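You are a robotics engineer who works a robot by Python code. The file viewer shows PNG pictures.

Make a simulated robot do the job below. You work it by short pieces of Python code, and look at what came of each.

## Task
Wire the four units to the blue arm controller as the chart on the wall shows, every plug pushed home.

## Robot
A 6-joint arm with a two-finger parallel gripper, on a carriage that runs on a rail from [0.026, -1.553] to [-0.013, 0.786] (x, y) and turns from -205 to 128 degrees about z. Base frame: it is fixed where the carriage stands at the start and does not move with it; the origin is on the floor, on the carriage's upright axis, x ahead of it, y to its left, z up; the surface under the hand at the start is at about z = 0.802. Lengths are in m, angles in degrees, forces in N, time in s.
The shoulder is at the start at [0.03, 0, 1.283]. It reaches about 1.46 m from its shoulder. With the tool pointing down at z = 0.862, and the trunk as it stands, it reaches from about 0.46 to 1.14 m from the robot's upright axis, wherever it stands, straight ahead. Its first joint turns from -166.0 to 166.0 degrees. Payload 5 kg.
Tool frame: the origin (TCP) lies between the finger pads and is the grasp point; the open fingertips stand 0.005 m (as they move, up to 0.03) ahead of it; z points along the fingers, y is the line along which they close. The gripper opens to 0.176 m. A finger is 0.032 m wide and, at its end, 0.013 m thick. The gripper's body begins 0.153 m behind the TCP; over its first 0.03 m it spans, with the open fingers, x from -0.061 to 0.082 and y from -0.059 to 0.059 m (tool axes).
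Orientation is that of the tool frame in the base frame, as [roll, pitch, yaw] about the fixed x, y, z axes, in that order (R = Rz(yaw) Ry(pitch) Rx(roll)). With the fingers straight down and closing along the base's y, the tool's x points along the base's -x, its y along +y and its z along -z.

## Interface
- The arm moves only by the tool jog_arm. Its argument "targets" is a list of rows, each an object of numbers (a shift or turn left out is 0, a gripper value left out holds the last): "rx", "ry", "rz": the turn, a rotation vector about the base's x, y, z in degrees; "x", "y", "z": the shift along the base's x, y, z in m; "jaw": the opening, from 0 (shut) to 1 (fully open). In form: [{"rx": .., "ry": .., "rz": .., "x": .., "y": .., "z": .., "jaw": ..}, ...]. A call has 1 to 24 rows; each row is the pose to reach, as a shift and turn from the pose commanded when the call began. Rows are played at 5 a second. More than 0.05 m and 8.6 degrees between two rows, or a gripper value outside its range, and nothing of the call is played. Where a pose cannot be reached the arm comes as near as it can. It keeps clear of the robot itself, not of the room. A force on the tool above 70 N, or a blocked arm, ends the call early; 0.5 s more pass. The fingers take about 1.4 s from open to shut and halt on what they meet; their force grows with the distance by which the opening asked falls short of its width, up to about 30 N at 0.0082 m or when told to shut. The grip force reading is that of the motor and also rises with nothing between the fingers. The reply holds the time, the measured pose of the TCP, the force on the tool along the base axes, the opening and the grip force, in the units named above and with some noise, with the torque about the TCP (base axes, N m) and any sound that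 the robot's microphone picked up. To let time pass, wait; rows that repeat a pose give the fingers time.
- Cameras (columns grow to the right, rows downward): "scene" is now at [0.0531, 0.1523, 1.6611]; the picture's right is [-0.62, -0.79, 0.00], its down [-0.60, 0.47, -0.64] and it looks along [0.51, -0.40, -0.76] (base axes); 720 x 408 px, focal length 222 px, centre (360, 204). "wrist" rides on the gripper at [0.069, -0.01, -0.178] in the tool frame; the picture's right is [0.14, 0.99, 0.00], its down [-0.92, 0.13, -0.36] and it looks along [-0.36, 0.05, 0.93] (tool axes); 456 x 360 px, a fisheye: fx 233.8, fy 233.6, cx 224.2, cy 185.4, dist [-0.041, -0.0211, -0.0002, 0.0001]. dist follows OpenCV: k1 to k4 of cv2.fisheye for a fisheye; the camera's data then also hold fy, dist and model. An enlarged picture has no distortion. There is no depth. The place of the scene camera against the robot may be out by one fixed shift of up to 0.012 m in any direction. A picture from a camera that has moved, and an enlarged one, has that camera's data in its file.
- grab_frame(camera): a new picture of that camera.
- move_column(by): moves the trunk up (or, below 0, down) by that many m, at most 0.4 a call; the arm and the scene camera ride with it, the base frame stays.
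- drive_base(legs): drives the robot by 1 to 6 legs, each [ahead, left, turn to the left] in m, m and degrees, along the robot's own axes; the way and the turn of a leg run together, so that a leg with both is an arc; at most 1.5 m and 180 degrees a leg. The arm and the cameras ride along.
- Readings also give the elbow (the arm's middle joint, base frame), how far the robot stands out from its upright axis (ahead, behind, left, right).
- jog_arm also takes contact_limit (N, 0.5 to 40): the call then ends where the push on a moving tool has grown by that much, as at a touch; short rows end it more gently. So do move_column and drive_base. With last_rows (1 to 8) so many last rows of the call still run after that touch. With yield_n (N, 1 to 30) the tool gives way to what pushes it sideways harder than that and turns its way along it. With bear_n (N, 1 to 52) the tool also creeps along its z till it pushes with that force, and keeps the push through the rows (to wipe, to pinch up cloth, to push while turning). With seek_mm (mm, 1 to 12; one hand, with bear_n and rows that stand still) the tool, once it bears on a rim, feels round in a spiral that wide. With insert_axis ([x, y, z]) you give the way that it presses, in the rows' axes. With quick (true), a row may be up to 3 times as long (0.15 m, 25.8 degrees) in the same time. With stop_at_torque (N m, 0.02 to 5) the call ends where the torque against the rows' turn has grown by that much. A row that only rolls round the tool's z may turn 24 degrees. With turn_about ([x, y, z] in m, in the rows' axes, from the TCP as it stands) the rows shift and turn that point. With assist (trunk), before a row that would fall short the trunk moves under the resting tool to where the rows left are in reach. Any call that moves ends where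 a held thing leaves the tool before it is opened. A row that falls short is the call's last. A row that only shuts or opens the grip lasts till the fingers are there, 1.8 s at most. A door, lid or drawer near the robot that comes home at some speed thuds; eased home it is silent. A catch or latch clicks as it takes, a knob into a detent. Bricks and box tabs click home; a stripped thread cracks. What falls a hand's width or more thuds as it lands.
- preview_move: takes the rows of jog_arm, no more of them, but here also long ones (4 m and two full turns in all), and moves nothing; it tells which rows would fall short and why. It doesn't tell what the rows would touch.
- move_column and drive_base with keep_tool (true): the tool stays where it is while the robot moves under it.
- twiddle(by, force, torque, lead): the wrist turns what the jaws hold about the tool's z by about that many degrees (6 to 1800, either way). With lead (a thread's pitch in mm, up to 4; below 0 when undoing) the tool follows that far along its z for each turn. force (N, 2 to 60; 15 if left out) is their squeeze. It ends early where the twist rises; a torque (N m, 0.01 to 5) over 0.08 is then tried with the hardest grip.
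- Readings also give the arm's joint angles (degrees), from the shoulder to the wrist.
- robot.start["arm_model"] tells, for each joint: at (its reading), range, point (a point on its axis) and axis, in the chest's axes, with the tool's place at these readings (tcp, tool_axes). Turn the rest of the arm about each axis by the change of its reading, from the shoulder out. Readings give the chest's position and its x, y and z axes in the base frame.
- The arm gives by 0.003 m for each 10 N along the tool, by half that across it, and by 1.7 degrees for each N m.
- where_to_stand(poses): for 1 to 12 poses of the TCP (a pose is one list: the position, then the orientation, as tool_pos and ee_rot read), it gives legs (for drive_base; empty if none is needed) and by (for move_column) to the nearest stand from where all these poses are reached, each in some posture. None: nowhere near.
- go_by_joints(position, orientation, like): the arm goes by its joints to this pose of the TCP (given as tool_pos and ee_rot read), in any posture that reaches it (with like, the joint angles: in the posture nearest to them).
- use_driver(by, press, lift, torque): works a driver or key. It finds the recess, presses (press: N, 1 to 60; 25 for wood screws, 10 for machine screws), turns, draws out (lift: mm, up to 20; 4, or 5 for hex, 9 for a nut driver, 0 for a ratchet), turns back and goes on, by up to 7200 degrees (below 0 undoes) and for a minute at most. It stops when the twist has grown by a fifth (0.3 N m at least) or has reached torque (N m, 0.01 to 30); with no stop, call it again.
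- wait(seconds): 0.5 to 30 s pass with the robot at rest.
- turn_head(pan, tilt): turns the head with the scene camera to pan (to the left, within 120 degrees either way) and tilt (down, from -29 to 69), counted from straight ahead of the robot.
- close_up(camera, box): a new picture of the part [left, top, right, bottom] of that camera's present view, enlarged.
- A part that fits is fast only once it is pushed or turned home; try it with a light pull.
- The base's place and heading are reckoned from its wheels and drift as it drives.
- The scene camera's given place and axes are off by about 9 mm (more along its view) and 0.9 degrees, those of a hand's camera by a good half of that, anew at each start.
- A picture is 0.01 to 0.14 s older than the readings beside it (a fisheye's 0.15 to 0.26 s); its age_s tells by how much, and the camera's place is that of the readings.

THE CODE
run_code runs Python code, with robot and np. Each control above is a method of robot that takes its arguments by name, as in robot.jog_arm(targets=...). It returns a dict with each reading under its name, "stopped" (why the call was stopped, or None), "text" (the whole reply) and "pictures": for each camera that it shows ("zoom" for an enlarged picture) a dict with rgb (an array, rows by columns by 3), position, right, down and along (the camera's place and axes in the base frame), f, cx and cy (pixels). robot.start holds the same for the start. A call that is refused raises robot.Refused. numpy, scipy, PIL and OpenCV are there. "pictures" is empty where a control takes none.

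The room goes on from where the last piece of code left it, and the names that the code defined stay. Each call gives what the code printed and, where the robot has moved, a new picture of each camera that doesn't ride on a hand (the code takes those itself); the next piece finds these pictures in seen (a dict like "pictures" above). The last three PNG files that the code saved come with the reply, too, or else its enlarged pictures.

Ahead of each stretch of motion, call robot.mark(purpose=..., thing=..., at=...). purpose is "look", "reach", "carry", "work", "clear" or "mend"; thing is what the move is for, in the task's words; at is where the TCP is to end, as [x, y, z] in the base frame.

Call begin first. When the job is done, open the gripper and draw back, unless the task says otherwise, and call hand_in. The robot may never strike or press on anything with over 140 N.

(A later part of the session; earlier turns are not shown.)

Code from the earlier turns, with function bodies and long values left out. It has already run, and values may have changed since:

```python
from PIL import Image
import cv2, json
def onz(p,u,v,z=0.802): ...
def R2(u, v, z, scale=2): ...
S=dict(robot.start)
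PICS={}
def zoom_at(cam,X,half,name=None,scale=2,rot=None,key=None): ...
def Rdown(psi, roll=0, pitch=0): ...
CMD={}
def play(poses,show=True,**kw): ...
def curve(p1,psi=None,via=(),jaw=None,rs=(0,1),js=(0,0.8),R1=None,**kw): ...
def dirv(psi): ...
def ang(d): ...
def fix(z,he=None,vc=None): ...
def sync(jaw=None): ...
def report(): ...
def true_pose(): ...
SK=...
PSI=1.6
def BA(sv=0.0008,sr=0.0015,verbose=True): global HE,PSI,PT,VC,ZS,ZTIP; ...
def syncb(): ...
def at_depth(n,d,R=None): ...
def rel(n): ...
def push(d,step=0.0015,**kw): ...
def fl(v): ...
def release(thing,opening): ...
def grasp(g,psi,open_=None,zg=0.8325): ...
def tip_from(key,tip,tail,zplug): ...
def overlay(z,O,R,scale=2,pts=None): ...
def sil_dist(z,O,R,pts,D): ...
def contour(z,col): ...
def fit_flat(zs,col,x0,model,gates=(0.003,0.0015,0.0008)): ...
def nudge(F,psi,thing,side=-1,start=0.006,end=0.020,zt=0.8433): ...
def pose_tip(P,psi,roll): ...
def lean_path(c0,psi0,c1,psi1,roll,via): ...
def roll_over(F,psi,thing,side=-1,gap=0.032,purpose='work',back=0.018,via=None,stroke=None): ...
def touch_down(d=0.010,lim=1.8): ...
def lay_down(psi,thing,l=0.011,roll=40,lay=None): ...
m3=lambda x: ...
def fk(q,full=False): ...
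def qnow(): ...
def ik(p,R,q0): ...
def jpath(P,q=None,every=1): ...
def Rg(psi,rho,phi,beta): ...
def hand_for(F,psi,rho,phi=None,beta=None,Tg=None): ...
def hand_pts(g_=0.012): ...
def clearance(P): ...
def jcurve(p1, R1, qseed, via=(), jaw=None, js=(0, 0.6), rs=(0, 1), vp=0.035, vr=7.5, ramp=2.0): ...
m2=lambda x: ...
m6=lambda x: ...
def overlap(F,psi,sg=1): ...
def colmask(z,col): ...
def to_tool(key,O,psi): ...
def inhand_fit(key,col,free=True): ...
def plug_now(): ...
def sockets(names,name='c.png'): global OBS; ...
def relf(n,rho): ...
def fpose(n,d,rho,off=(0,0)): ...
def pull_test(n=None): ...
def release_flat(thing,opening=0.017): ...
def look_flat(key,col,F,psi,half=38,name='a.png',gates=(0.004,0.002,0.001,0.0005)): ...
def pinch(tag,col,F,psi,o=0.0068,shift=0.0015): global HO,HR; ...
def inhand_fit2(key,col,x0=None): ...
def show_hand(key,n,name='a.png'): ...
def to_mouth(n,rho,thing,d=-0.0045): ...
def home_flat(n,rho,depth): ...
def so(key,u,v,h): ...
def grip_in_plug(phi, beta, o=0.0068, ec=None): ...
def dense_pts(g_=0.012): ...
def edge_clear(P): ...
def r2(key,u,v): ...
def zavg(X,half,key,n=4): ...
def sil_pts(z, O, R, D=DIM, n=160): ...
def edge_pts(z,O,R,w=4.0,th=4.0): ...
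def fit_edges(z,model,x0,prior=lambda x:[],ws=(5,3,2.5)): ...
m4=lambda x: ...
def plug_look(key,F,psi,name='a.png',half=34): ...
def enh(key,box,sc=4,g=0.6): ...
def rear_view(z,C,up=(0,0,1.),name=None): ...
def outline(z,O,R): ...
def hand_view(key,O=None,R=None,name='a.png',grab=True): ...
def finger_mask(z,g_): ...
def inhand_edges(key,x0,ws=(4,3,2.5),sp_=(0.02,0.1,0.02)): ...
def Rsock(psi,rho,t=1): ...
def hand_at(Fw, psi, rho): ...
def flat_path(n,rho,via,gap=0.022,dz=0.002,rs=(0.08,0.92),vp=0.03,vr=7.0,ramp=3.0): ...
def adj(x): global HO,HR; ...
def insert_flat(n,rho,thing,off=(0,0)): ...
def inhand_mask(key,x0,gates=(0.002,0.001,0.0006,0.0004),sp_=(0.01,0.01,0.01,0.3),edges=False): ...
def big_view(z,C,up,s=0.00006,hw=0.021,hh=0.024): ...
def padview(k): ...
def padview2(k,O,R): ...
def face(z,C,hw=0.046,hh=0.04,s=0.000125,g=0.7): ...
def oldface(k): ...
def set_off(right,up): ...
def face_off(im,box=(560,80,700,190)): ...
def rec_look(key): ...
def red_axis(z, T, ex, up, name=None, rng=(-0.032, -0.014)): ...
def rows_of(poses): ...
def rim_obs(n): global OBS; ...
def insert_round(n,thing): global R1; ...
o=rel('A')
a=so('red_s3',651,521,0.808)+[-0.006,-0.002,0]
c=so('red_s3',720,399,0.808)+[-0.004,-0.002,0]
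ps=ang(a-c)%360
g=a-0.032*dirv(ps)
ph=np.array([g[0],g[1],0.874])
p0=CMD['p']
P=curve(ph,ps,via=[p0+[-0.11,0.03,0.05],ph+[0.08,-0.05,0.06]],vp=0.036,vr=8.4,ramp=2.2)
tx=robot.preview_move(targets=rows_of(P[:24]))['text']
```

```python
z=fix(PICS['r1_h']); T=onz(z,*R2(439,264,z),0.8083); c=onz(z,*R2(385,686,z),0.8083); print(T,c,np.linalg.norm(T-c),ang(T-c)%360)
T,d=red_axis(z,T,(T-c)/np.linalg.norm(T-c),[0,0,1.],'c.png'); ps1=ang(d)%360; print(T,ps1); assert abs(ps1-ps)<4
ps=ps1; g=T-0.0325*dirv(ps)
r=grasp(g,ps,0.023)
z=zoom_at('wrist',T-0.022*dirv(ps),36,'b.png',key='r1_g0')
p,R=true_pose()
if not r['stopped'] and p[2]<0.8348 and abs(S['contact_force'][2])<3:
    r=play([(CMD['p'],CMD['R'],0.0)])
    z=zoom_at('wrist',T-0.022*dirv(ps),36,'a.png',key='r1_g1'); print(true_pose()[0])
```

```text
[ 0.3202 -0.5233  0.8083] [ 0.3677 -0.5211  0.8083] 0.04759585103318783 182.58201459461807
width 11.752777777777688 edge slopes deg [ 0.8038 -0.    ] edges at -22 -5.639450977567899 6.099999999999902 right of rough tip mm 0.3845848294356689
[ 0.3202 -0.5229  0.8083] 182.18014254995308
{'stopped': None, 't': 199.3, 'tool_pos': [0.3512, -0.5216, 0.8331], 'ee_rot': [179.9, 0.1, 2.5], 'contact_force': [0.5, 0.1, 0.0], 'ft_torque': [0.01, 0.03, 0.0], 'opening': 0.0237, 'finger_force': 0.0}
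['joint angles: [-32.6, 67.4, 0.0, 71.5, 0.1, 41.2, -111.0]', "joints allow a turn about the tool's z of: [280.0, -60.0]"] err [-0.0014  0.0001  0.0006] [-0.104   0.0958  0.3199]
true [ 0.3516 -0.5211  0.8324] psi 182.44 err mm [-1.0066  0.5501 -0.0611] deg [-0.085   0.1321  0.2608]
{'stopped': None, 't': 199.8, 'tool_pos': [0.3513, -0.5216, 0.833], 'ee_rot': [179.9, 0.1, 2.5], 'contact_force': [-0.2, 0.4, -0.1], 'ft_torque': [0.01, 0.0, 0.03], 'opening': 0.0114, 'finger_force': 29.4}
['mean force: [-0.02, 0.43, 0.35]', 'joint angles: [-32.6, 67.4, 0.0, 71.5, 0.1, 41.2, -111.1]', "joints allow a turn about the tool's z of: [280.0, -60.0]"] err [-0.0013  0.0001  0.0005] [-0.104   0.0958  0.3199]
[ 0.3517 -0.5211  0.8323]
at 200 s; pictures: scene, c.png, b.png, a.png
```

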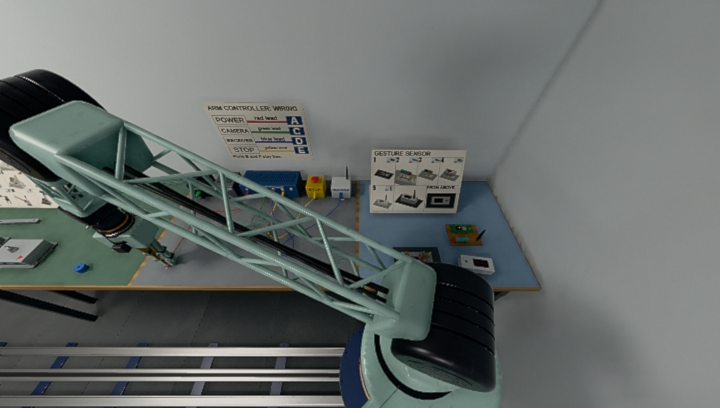

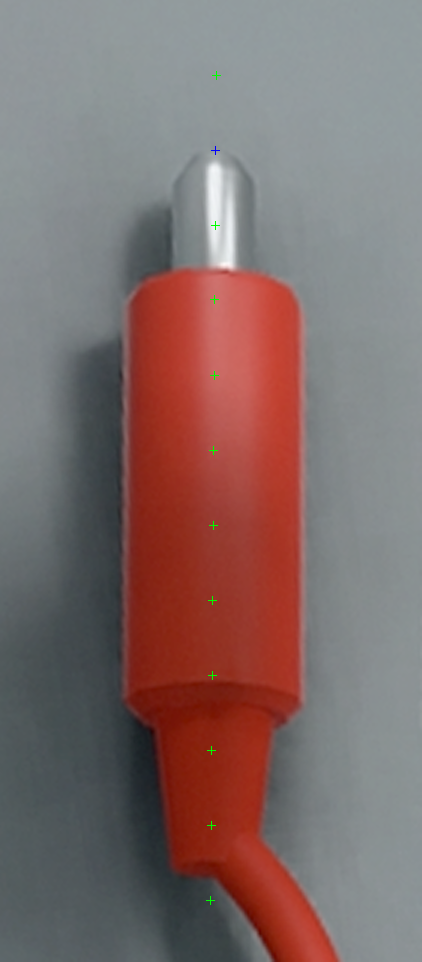

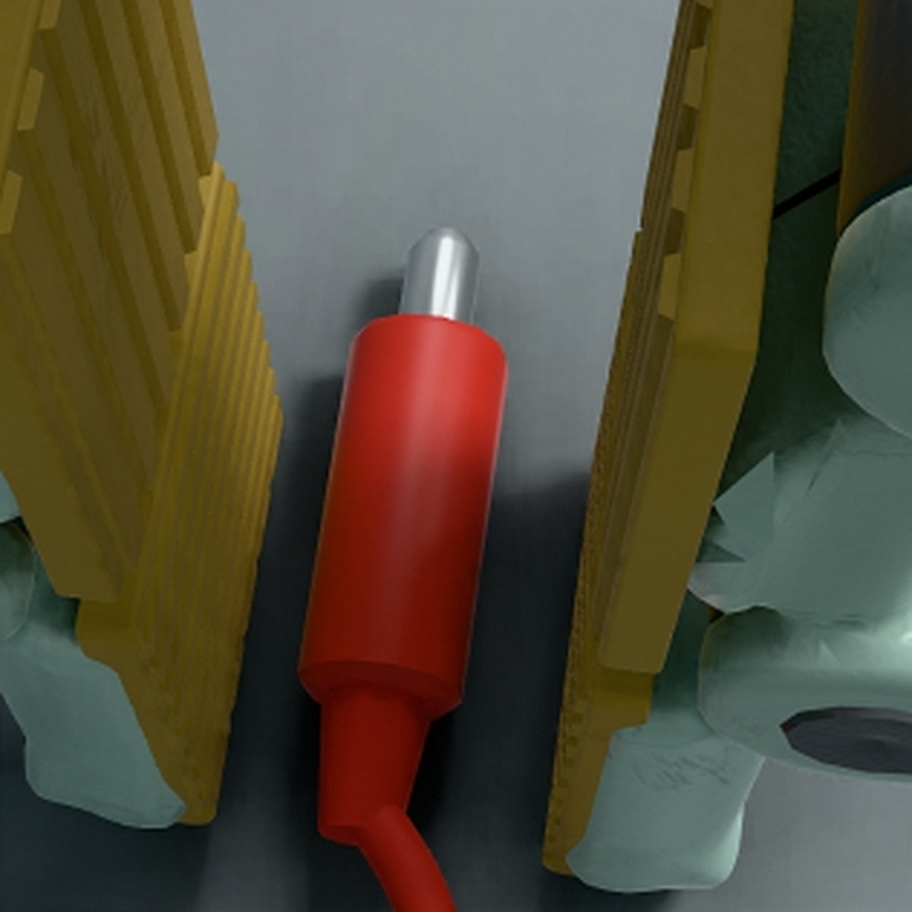

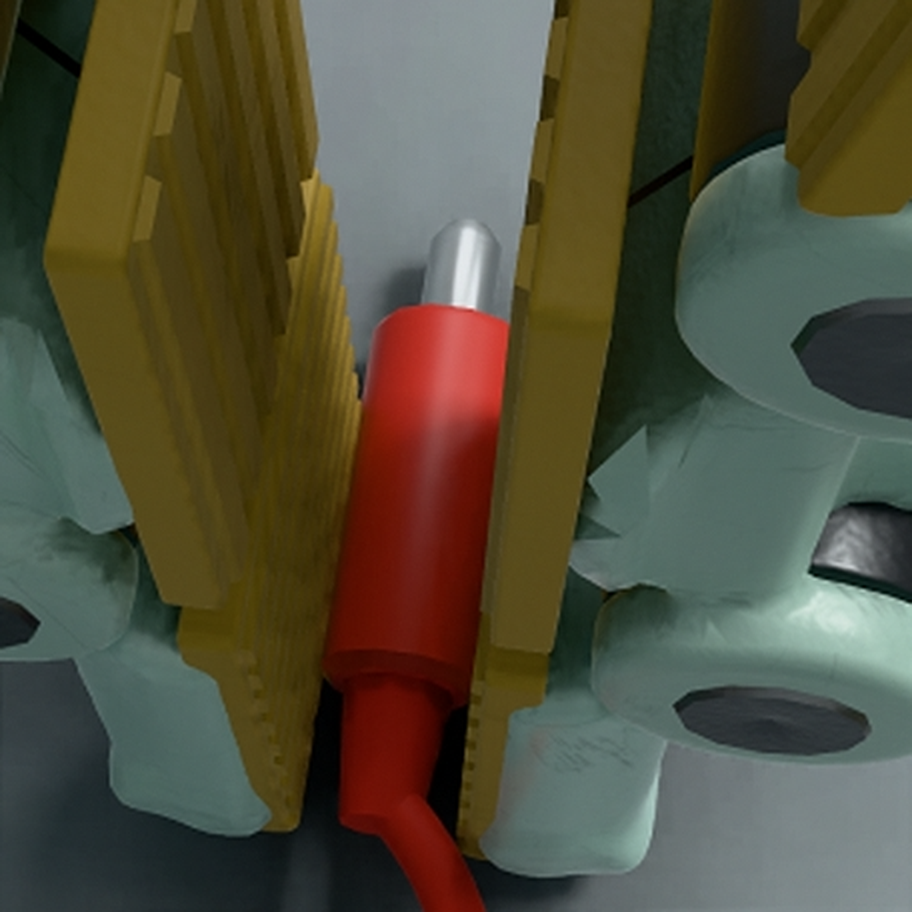

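```python
TIP=tip_from('r1_g1',(470,218),(372,824),0.0244)
sync(); R1=Rdown(PSI); tgt=at_depth('POW',-0.009); p0=CMD['p']
P=curve(tgt,R1=R1,via=[p0+[0.01,0,0.11],np.array([0.48,-0.585,0.925]),tgt+[-0.06,0,0.006]],vp=0.034,vr=8.4,ramp=2.3)
clearance(P); tx=robot.preview_move(targets=rows_of(P[:24]))['text']; print(len(P),tx); assert 'every row' in tx
robot.mark(purpose='carry',thing='red lead plug to POWER',at=fl(tgt))
r=play(P); report(); sockets(['POW','B','F'])
z=zoom_at('wrist',SK['POW']+[-0.025,0,0],42,'a.png',key='P_1')
zoom_at('scene',np.array([0.58,-0.62,0.81]),50,'b.png',key='red_s4')
```

```text
tip [-0.0329 -0.0003  0.0244] tail [0.0151 0.0001 0.0244] len 0.04802452005068865 yaw 0.49648884600964266
{'body': [187.0, 127.0, 100.0], 'cam': [199.0, 139.0, 216.0], 'wrist': [324.0, 264.0, 91.0], 'finger': [7.0, 23.0, 141.0]} (table, boxes, wall mm)
24 every row is in reach
{'stopped': None, 't': 205.1, 'tool_pos': [0.6685, -0.6157, 0.8662], 'ee_rot': [-179.8, 0.3, -179.1], 'contact_force': [-1.2, -0.4, 0.1], 'ft_torque': [0.03, -0.04, 0.03], 'opening': 0.0114, 'finger_force': 29.8}
['joint angles: [-14.0, 70.5, 0.0, 58.1, -0.5, 51.4, 52.2]', "joints allow a turn about the tool's z of: [120.0, -220.0]"] err [-0.0001  0.0012 -0.0001] [-0.195  -0.3032 -0.0844]
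true [ 0.6681 -0.6156  0.8656] psi 0.91 err mm [-0.5174  1.3383 -0.6499] deg [-0.1651 -0.3819 -0.0698]
POW@205.1 rejected (np.float64(5.2), np.float64(6.2))
B@205.1 [13.4  5.6] [ 0.0369 -2.1507 -2.8794]
at 205 s; pictures: scene, c.png, a.png, b.png
```

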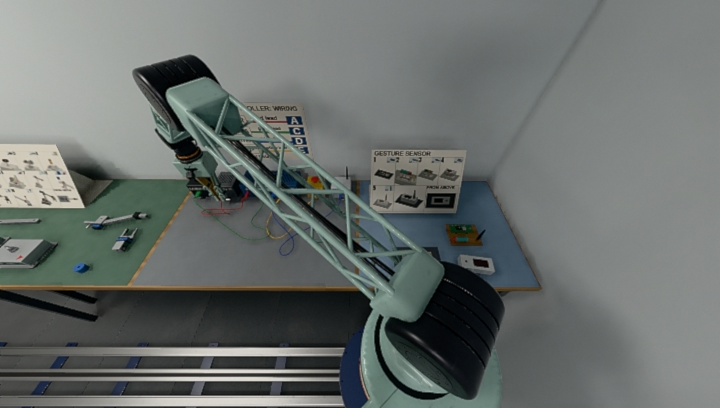

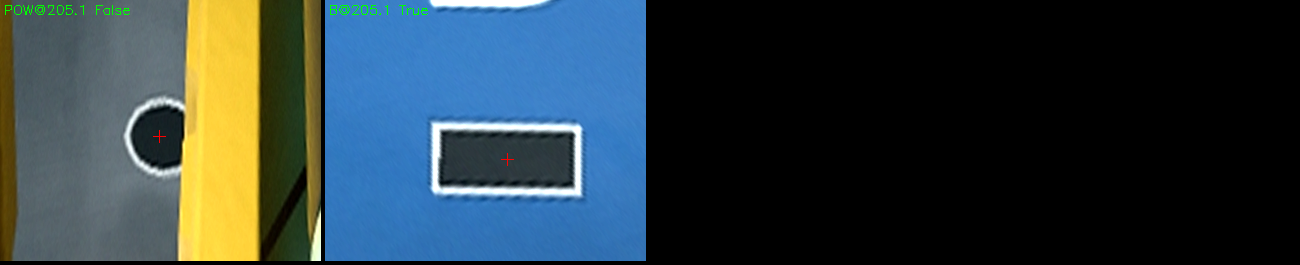

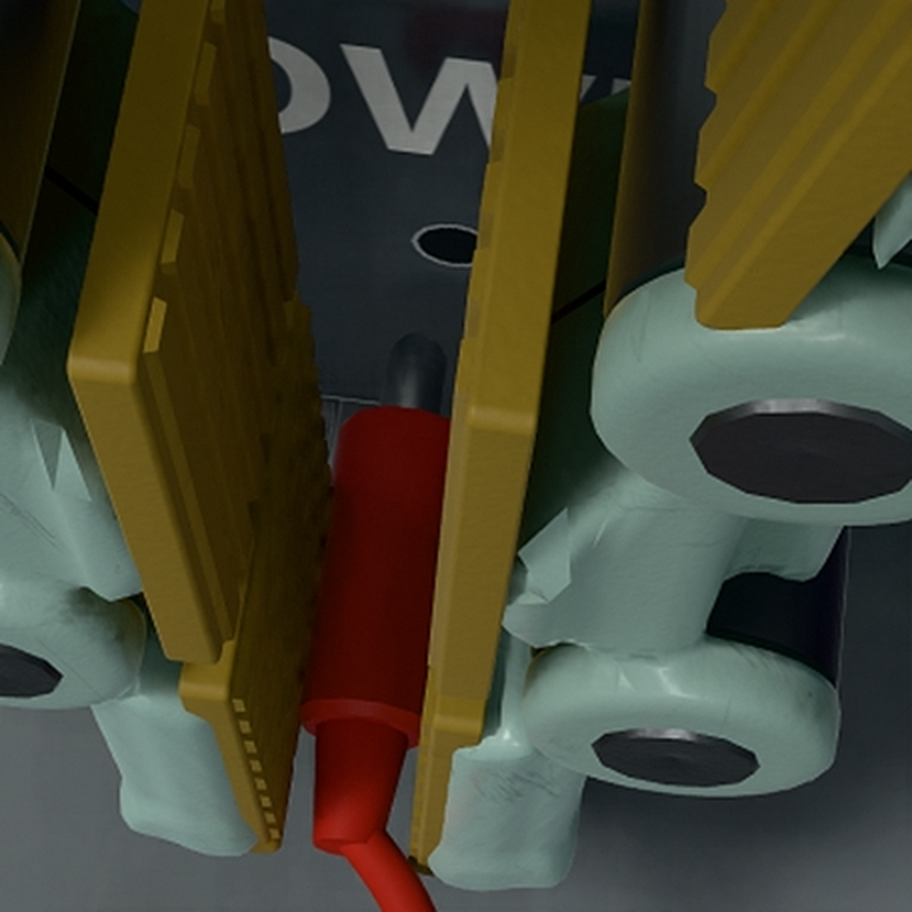

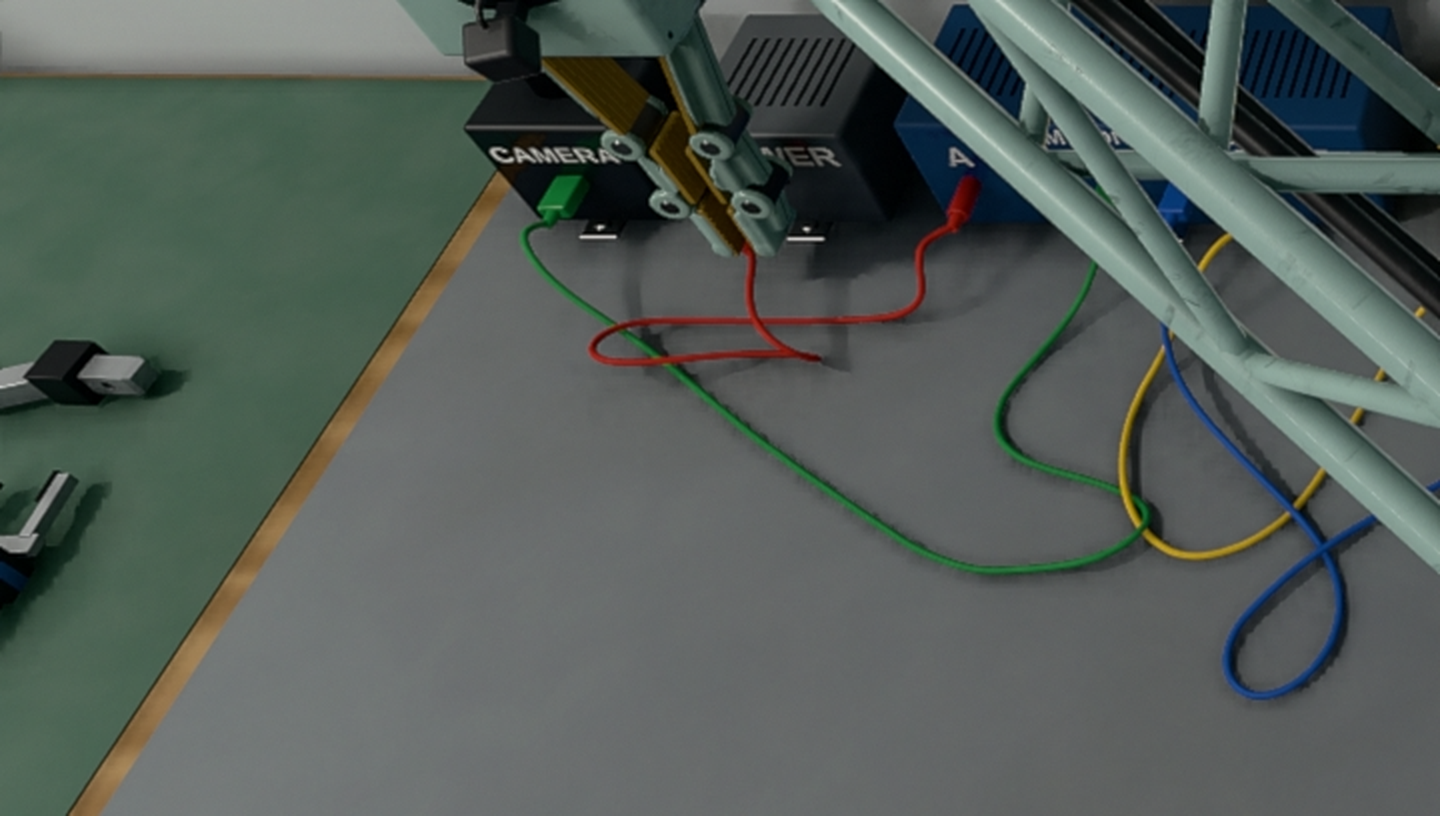

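```python
tip_from('P_1',(421,333),(345,846),0.0244)
rel('POW'); rim_obs('POW'); BA(verbose=False); rel('POW'); rim_obs('POW'); print(SK['POW'],SK['A'])
```

```text
tip [-0.0328 -0.0001  0.0244] tail [ 0.0151 -0.0003  0.0244] len 0.04789590965377333 yaw -0.2050931774903496
tip rel. socket (in, left, up) mm [-9.33  1.23 -0.43] rot [-0.17 -0.38 -0.07]
hole right, down mm [0.4302 0.6519] spread 0.92 -0.64
frame shift mm/deg [-0.4763 -0.3226] -0.13579157363423408
HE mm [-3.2507 -3.1425  3.6162] deg [-0.1165 -0.3597  0.104 ] sd [0.256  0.2137 0.2598] [0.0375 0.0388 0.0385] 
ztip 0.0291 dz -0.0001 line [0.7142 0.0158 0.8419] psi 0.91 sd [0.0004 0.0012 0.0002] cost 121.3 181
205.1 [0.3596 0.2862 0.2729] [-0.1153 -0.0057  0.2114]
tip rel. socket (in, left, up) mm [-9.07  1.61 -0.17] rot [-0.28 -0.39  0.22]
hole right, down mm [ 0.0241 -0.0736] spread 0.99 -0.67
[ 0.7106 -0.6165  0.8419] [ 0.7123 -0.7317  0.8419]
at 205 s; pictures: a.png
```

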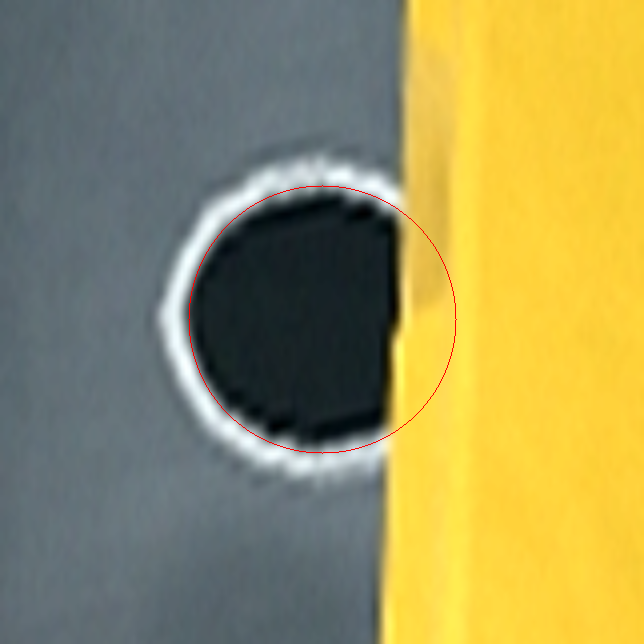

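```python
TIP=np.array([-0.0328,-0.0002,0.0244])
r,o=insert_round('POW','red lead plug into POWER')
if not r['stopped'] and o[0]>1.5:
    r=push(0.0045+0.0052,step=0.002,contact_limit=30); o=rel('POW')
z=zoom_at('wrist',SK['POW']+[-0.02,0,0],40,'a.png',key='P_2')
```

```text
{'stopped': None, 't': 206.6, 'tool_pos': [0.6817, -0.6182, 0.8662], 'ee_rot': [179.6, -0.5, -178.7], 'contact_force': [-4.9, 2.9, -0.3], 'ft_torque': [0.06, 0.15, 0.07], 'opening': 0.0114, 'finger_force': 29.3}
['joint angles: [-13.0, 71.3, 0.0, 55.9, 0.9, 52.9, 50.1]', "joints allow a turn about the tool's z of: [120.0, -220.0]"] err [-0.0016 -0.0015 -0.0001] [0.3903 0.5076 0.3913]
tip rel. socket (in, left, up) mm [ 3.2  -0.11 -0.6 ] rot [0.39 0.52 0.33]
{'stopped': None, 't': 207.8, 'tool_pos': [0.6875, -0.6169, 0.8674], 'ee_rot': [179.8, -1.0, -178.8], 'contact_force': [-16.8, 0.4, 2.8], 'ft_torque': [-0.07, 0.36, -0.01], 'opening': 0.0114, 'finger_force': 29.8}
['joint angles: [-12.6, 72.1, 0.0, 54.0, 1.2, 54.4, 49.6]', "joints allow a turn about the tool's z of: [120.0, -220.0]", 'heard: snap'] err [-0.0055 -0.0003  0.0011] [0.1816 1.0035 0.2913]
tip rel. socket (in, left, up) mm [10.02 -0.08  0.05] rot [0.14 1.02 0.23]
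at 208 s; pictures: scene, a.png
```

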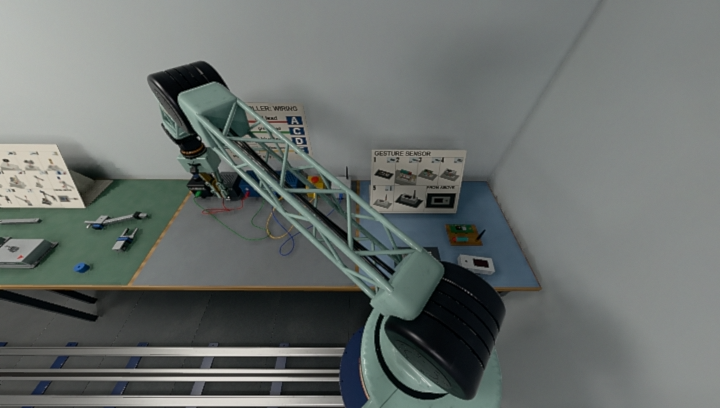

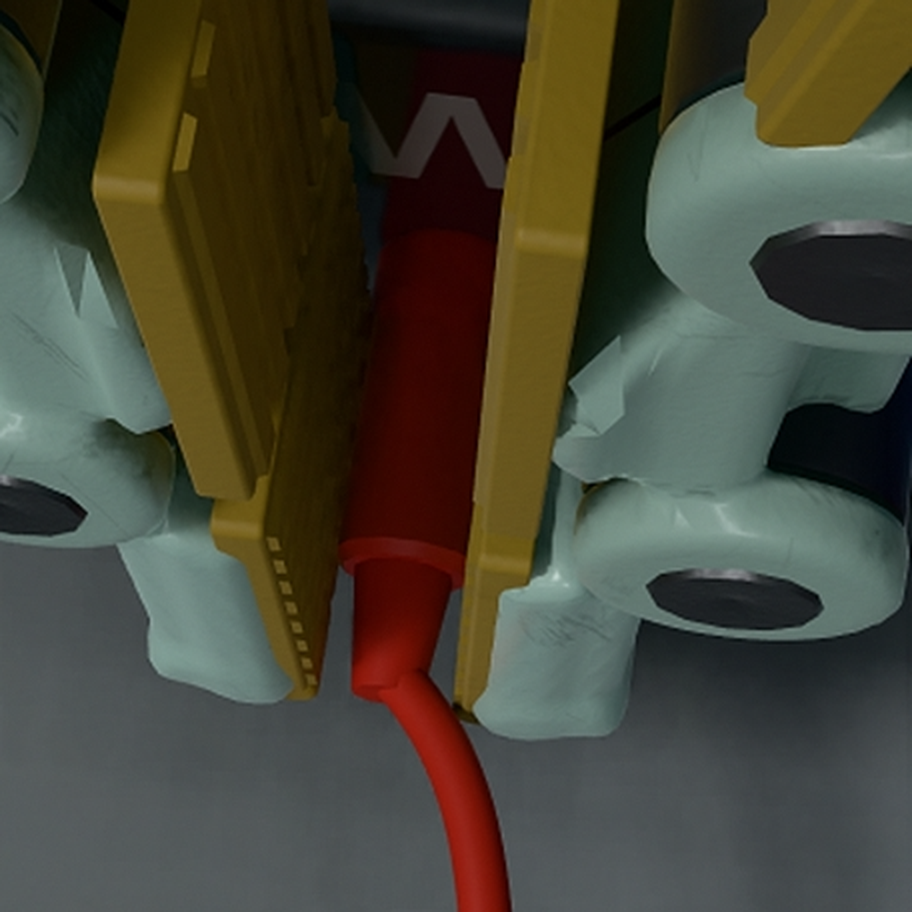

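```python
r=push(-0.0083,step=0.0028); o=rel('POW')
if S['contact_force'][0]>2.0 and o[0]>8.3:
    p=CMD['p']+0.002*dirv(PSI); R=CMD['R']; pe=np.array([0.50,-0.66,1.0]); C0=dict(CMD)
    Prel=[(CMD['p'].copy(),R,0.028/0.176),(p+[-0.002,0,0.006],R,None),(p+[-0.005,0,0.022],R,None)]
    CMD.update(p=Prel[-1][0],jaw=0.028/0.176); P=curve(pe,via=[CMD['p']+[-0.02,0,0.09]],jaw=0.4,js=(0.3,1),vp=0.036,ramp=1.5); CMD.update(C0)
    clearance(Prel+P); tx=robot.preview_move(targets=rows_of(Prel+P))['text']; print(len(P),tx); assert 'every row' in tx
    robot.mark(purpose='clear',thing='red lead plug in POWER',at=fl(pe))
    r=play(Prel+P); report()
w=robot.grab_frame(camera='wrist')['pictures']['wrist']
Image.fromarray(w['rgb'].astype(np.uint8)).resize((1368,1080),Image.LANCZOS).rotate(180).save('a.png')
```

```text
{'stopped': None, 't': 208.7, 'tool_pos': [0.6871, -0.6169, 0.867], 'ee_rot': [179.6, -0.2, -179.0], 'contact_force': [6.1, 6.1, -3.9], 'ft_torque': [0.07, -0.1, 0.13], 'opening': 0.0114, 'finger_force': 30.1}
['joint angles: [-12.9, 71.4, 0.0, 55.5, 0.4, 52.8, 50.5]', "joints allow a turn about the tool's z of: [120.0, -220.0]"] err [ 0.0024 -0.0002  0.0007] [0.3966 0.2066 0.0923]
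tip rel. socket (in, left, up) mm [ 8.97 -0.2  -0.21] rot [0.36 0.1  0.04]
{'body': [217.0, 127.0, 84.0], 'cam': [229.0, 139.0, 200.0], 'wrist': [354.0, 264.0, 75.0], 'finger': [36.0, 7.0, 125.0]} (table, boxes, wall mm)
8 every row is in reach
{'stopped': None, 't': 213.2, 'tool_pos': [0.5001, -0.6606, 1.0025], 'ee_rot': [179.9, -0.4, -179.0], 'contact_force': [0.9, 0.1, 0.0], 'ft_torque': [0.0, 0.03, 0.0], 'opening': 0.0711, 'finger_force': 0.0}
['joint angles: [-20.6, 51.9, 0.0, 85.0, 0.6, 43.2, 58.0]', "joints allow a turn about the tool's z of: [110.0, -230.0]"] err [ 0.0001 -0.0006  0.0025] [0.0933 0.4016 0.0927]
true [ 0.5001 -0.6604  1.0017] psi 0.95 err mm [ 0.1039 -0.398   1.6961] deg [0.116  0.3598 0.0404]
at 213 s; pictures: scene, a.png
```

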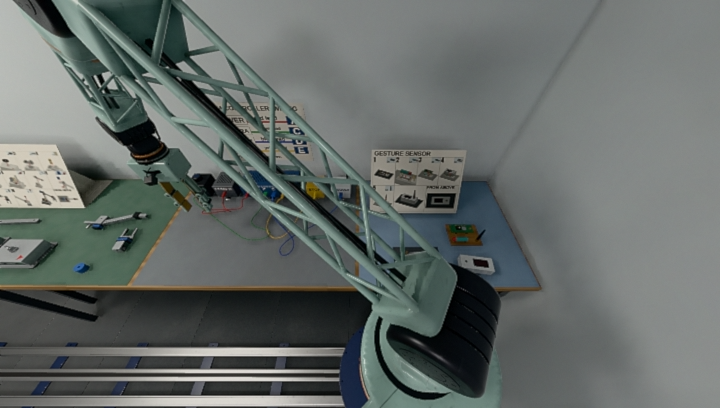

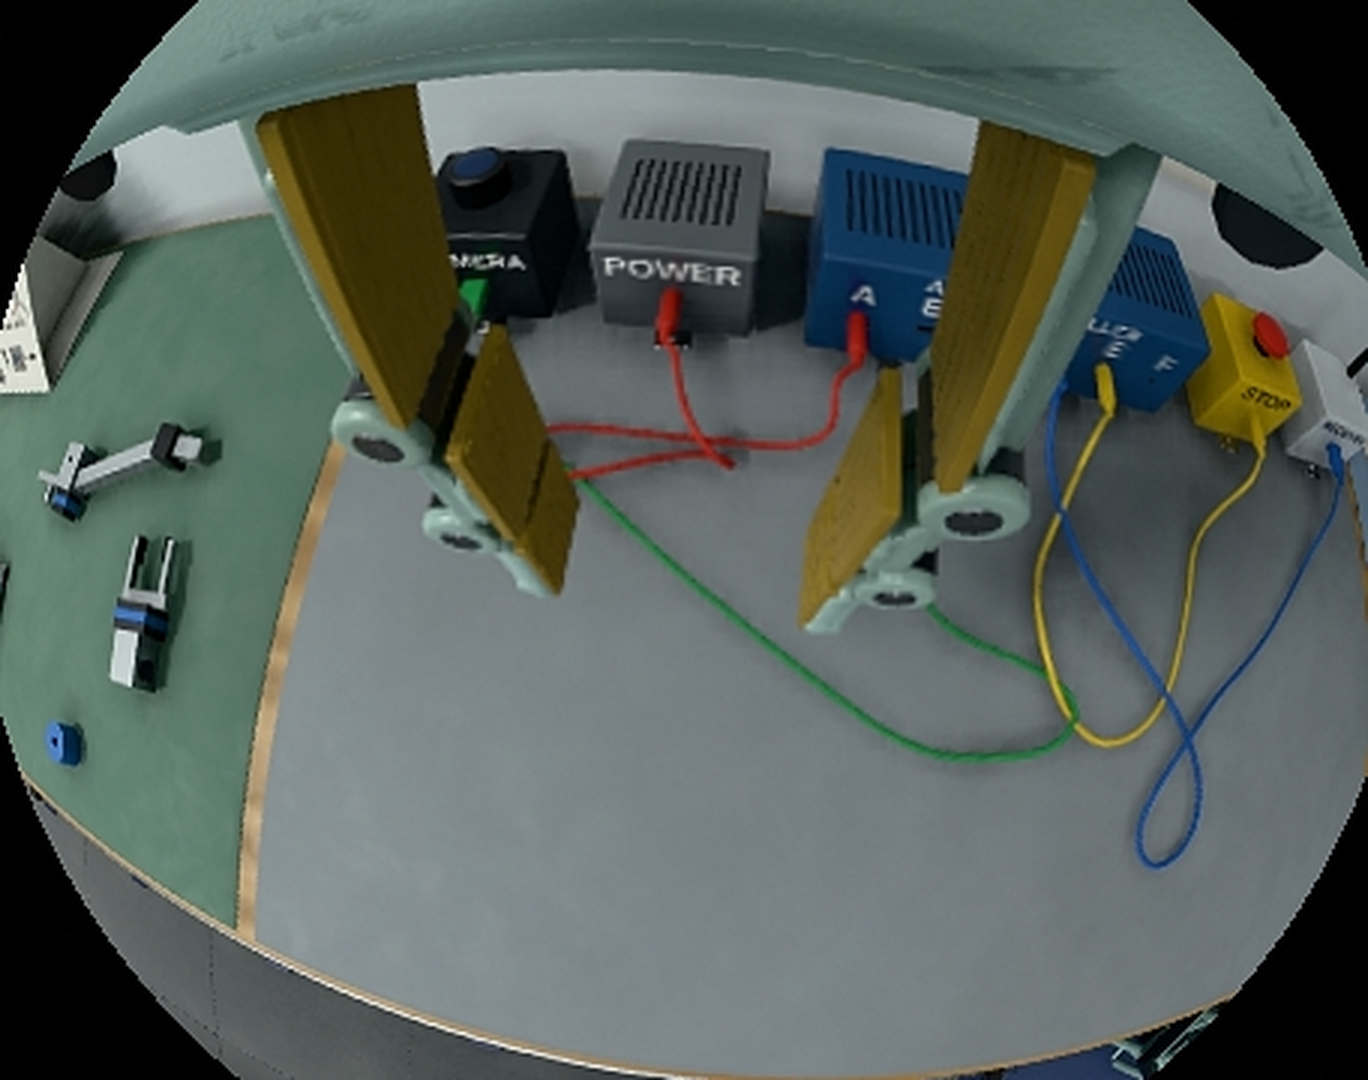

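```python
ims=[]
for n in ('CAM','POW','A','E','STOP','REC'):
    z=zoom_at('wrist',SK[n]+[-0.01,0,0],18,key='fin_'+n); im=cv2.resize((255*(z['rgb'][::-1,::-1]/255.)**0.7).astype(np.uint8),(456,456)); cv2.putText(im,n,(5,22),0,0.7,(255,255,255),2); ims.append(im)
Image.fromarray(np.concatenate([np.concatenate(ims[:3],1),np.concatenate(ims[3:],1)],0)).save('a.png')
zoom_at('scene',SK['C']+[-0.02,0,0],34,'b.png',key='fin_s1')
zoom_at('scene',SK['STOP']+[-0.02,0,0],34,'c.png',key='fin_s2')
```

```text
at 213 s; pictures: a.png, b.png, c.png
```

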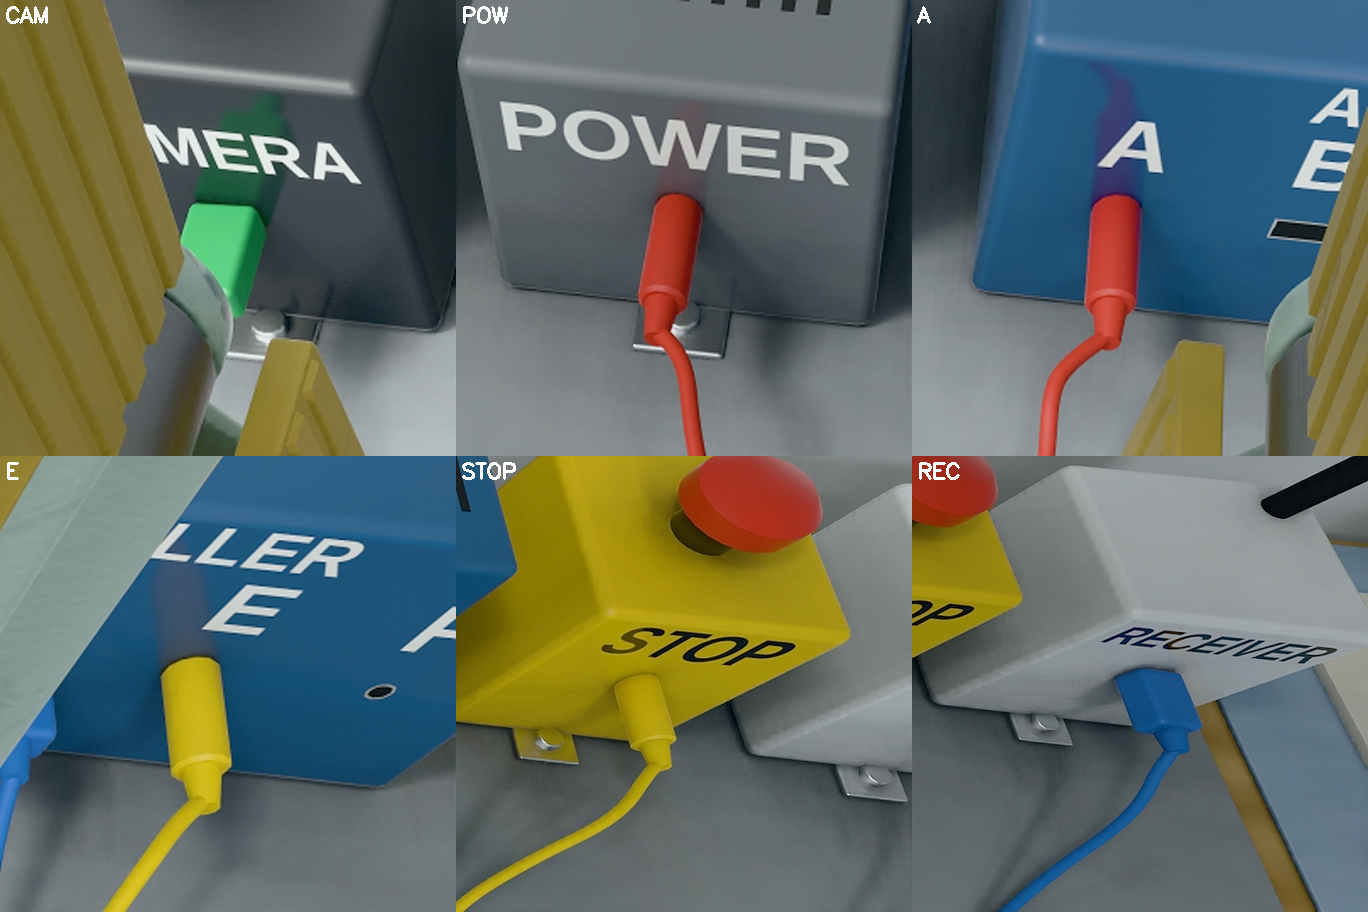

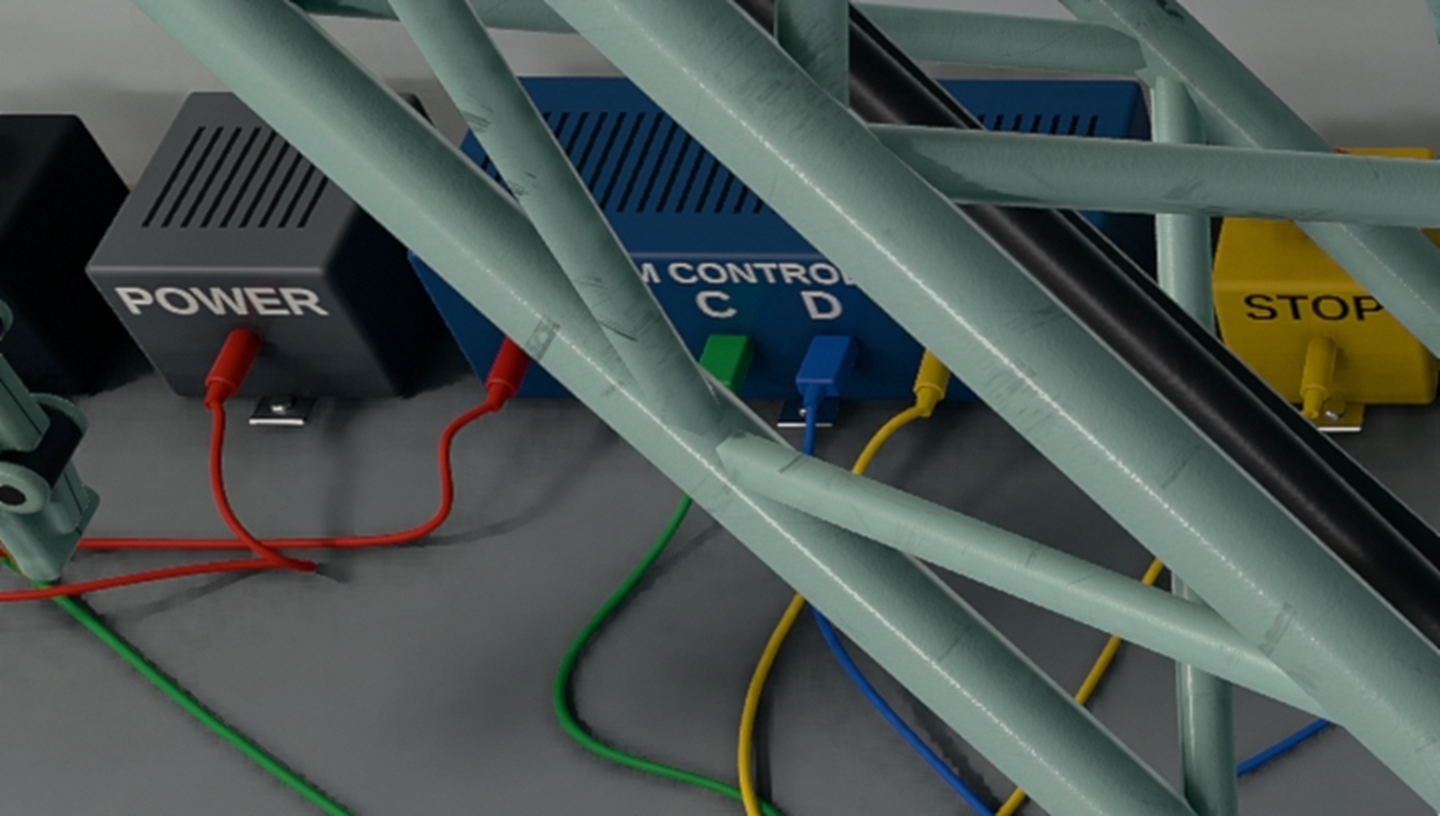

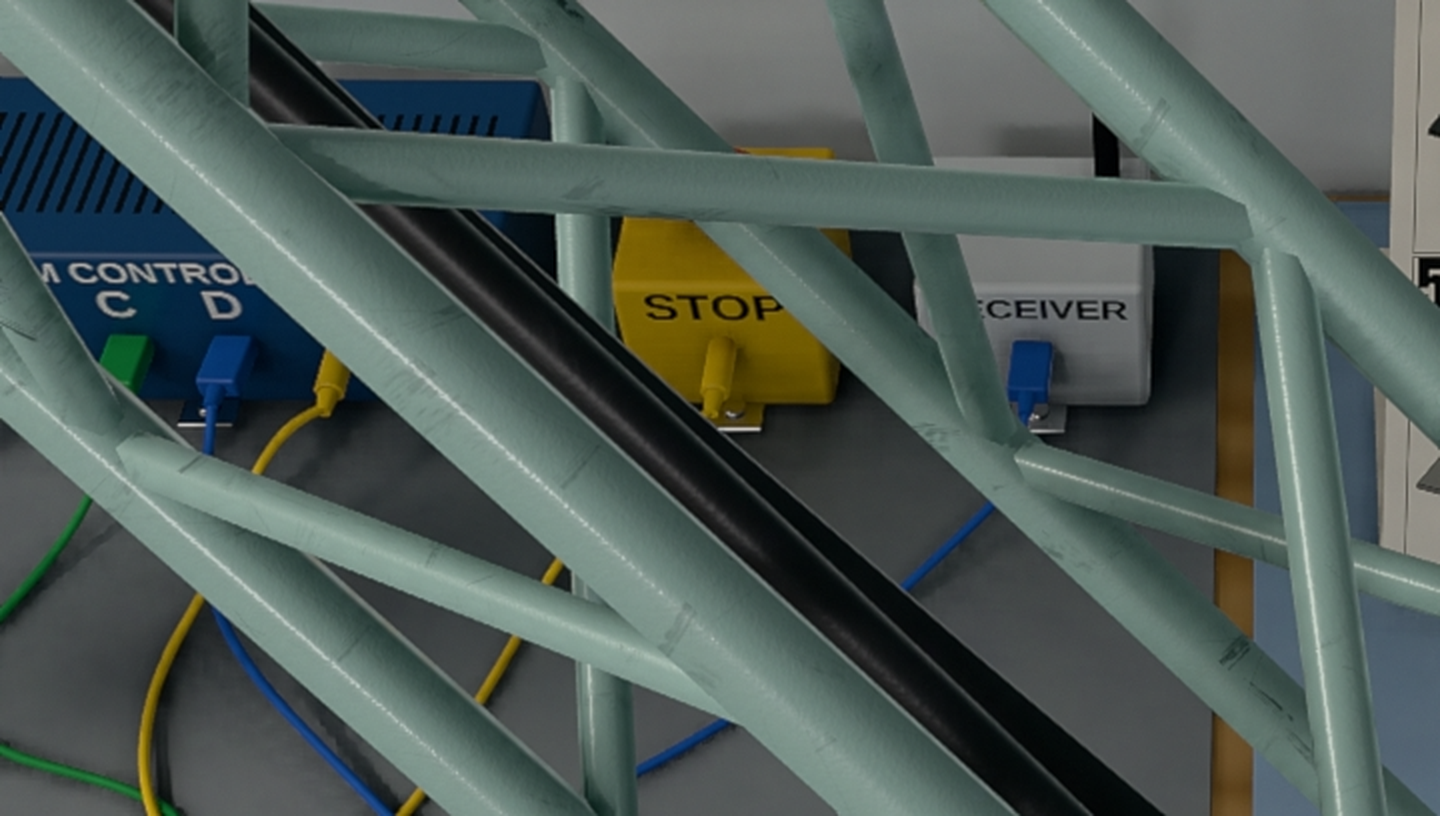

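Request:
hand_in()

```text
Handed in.
```

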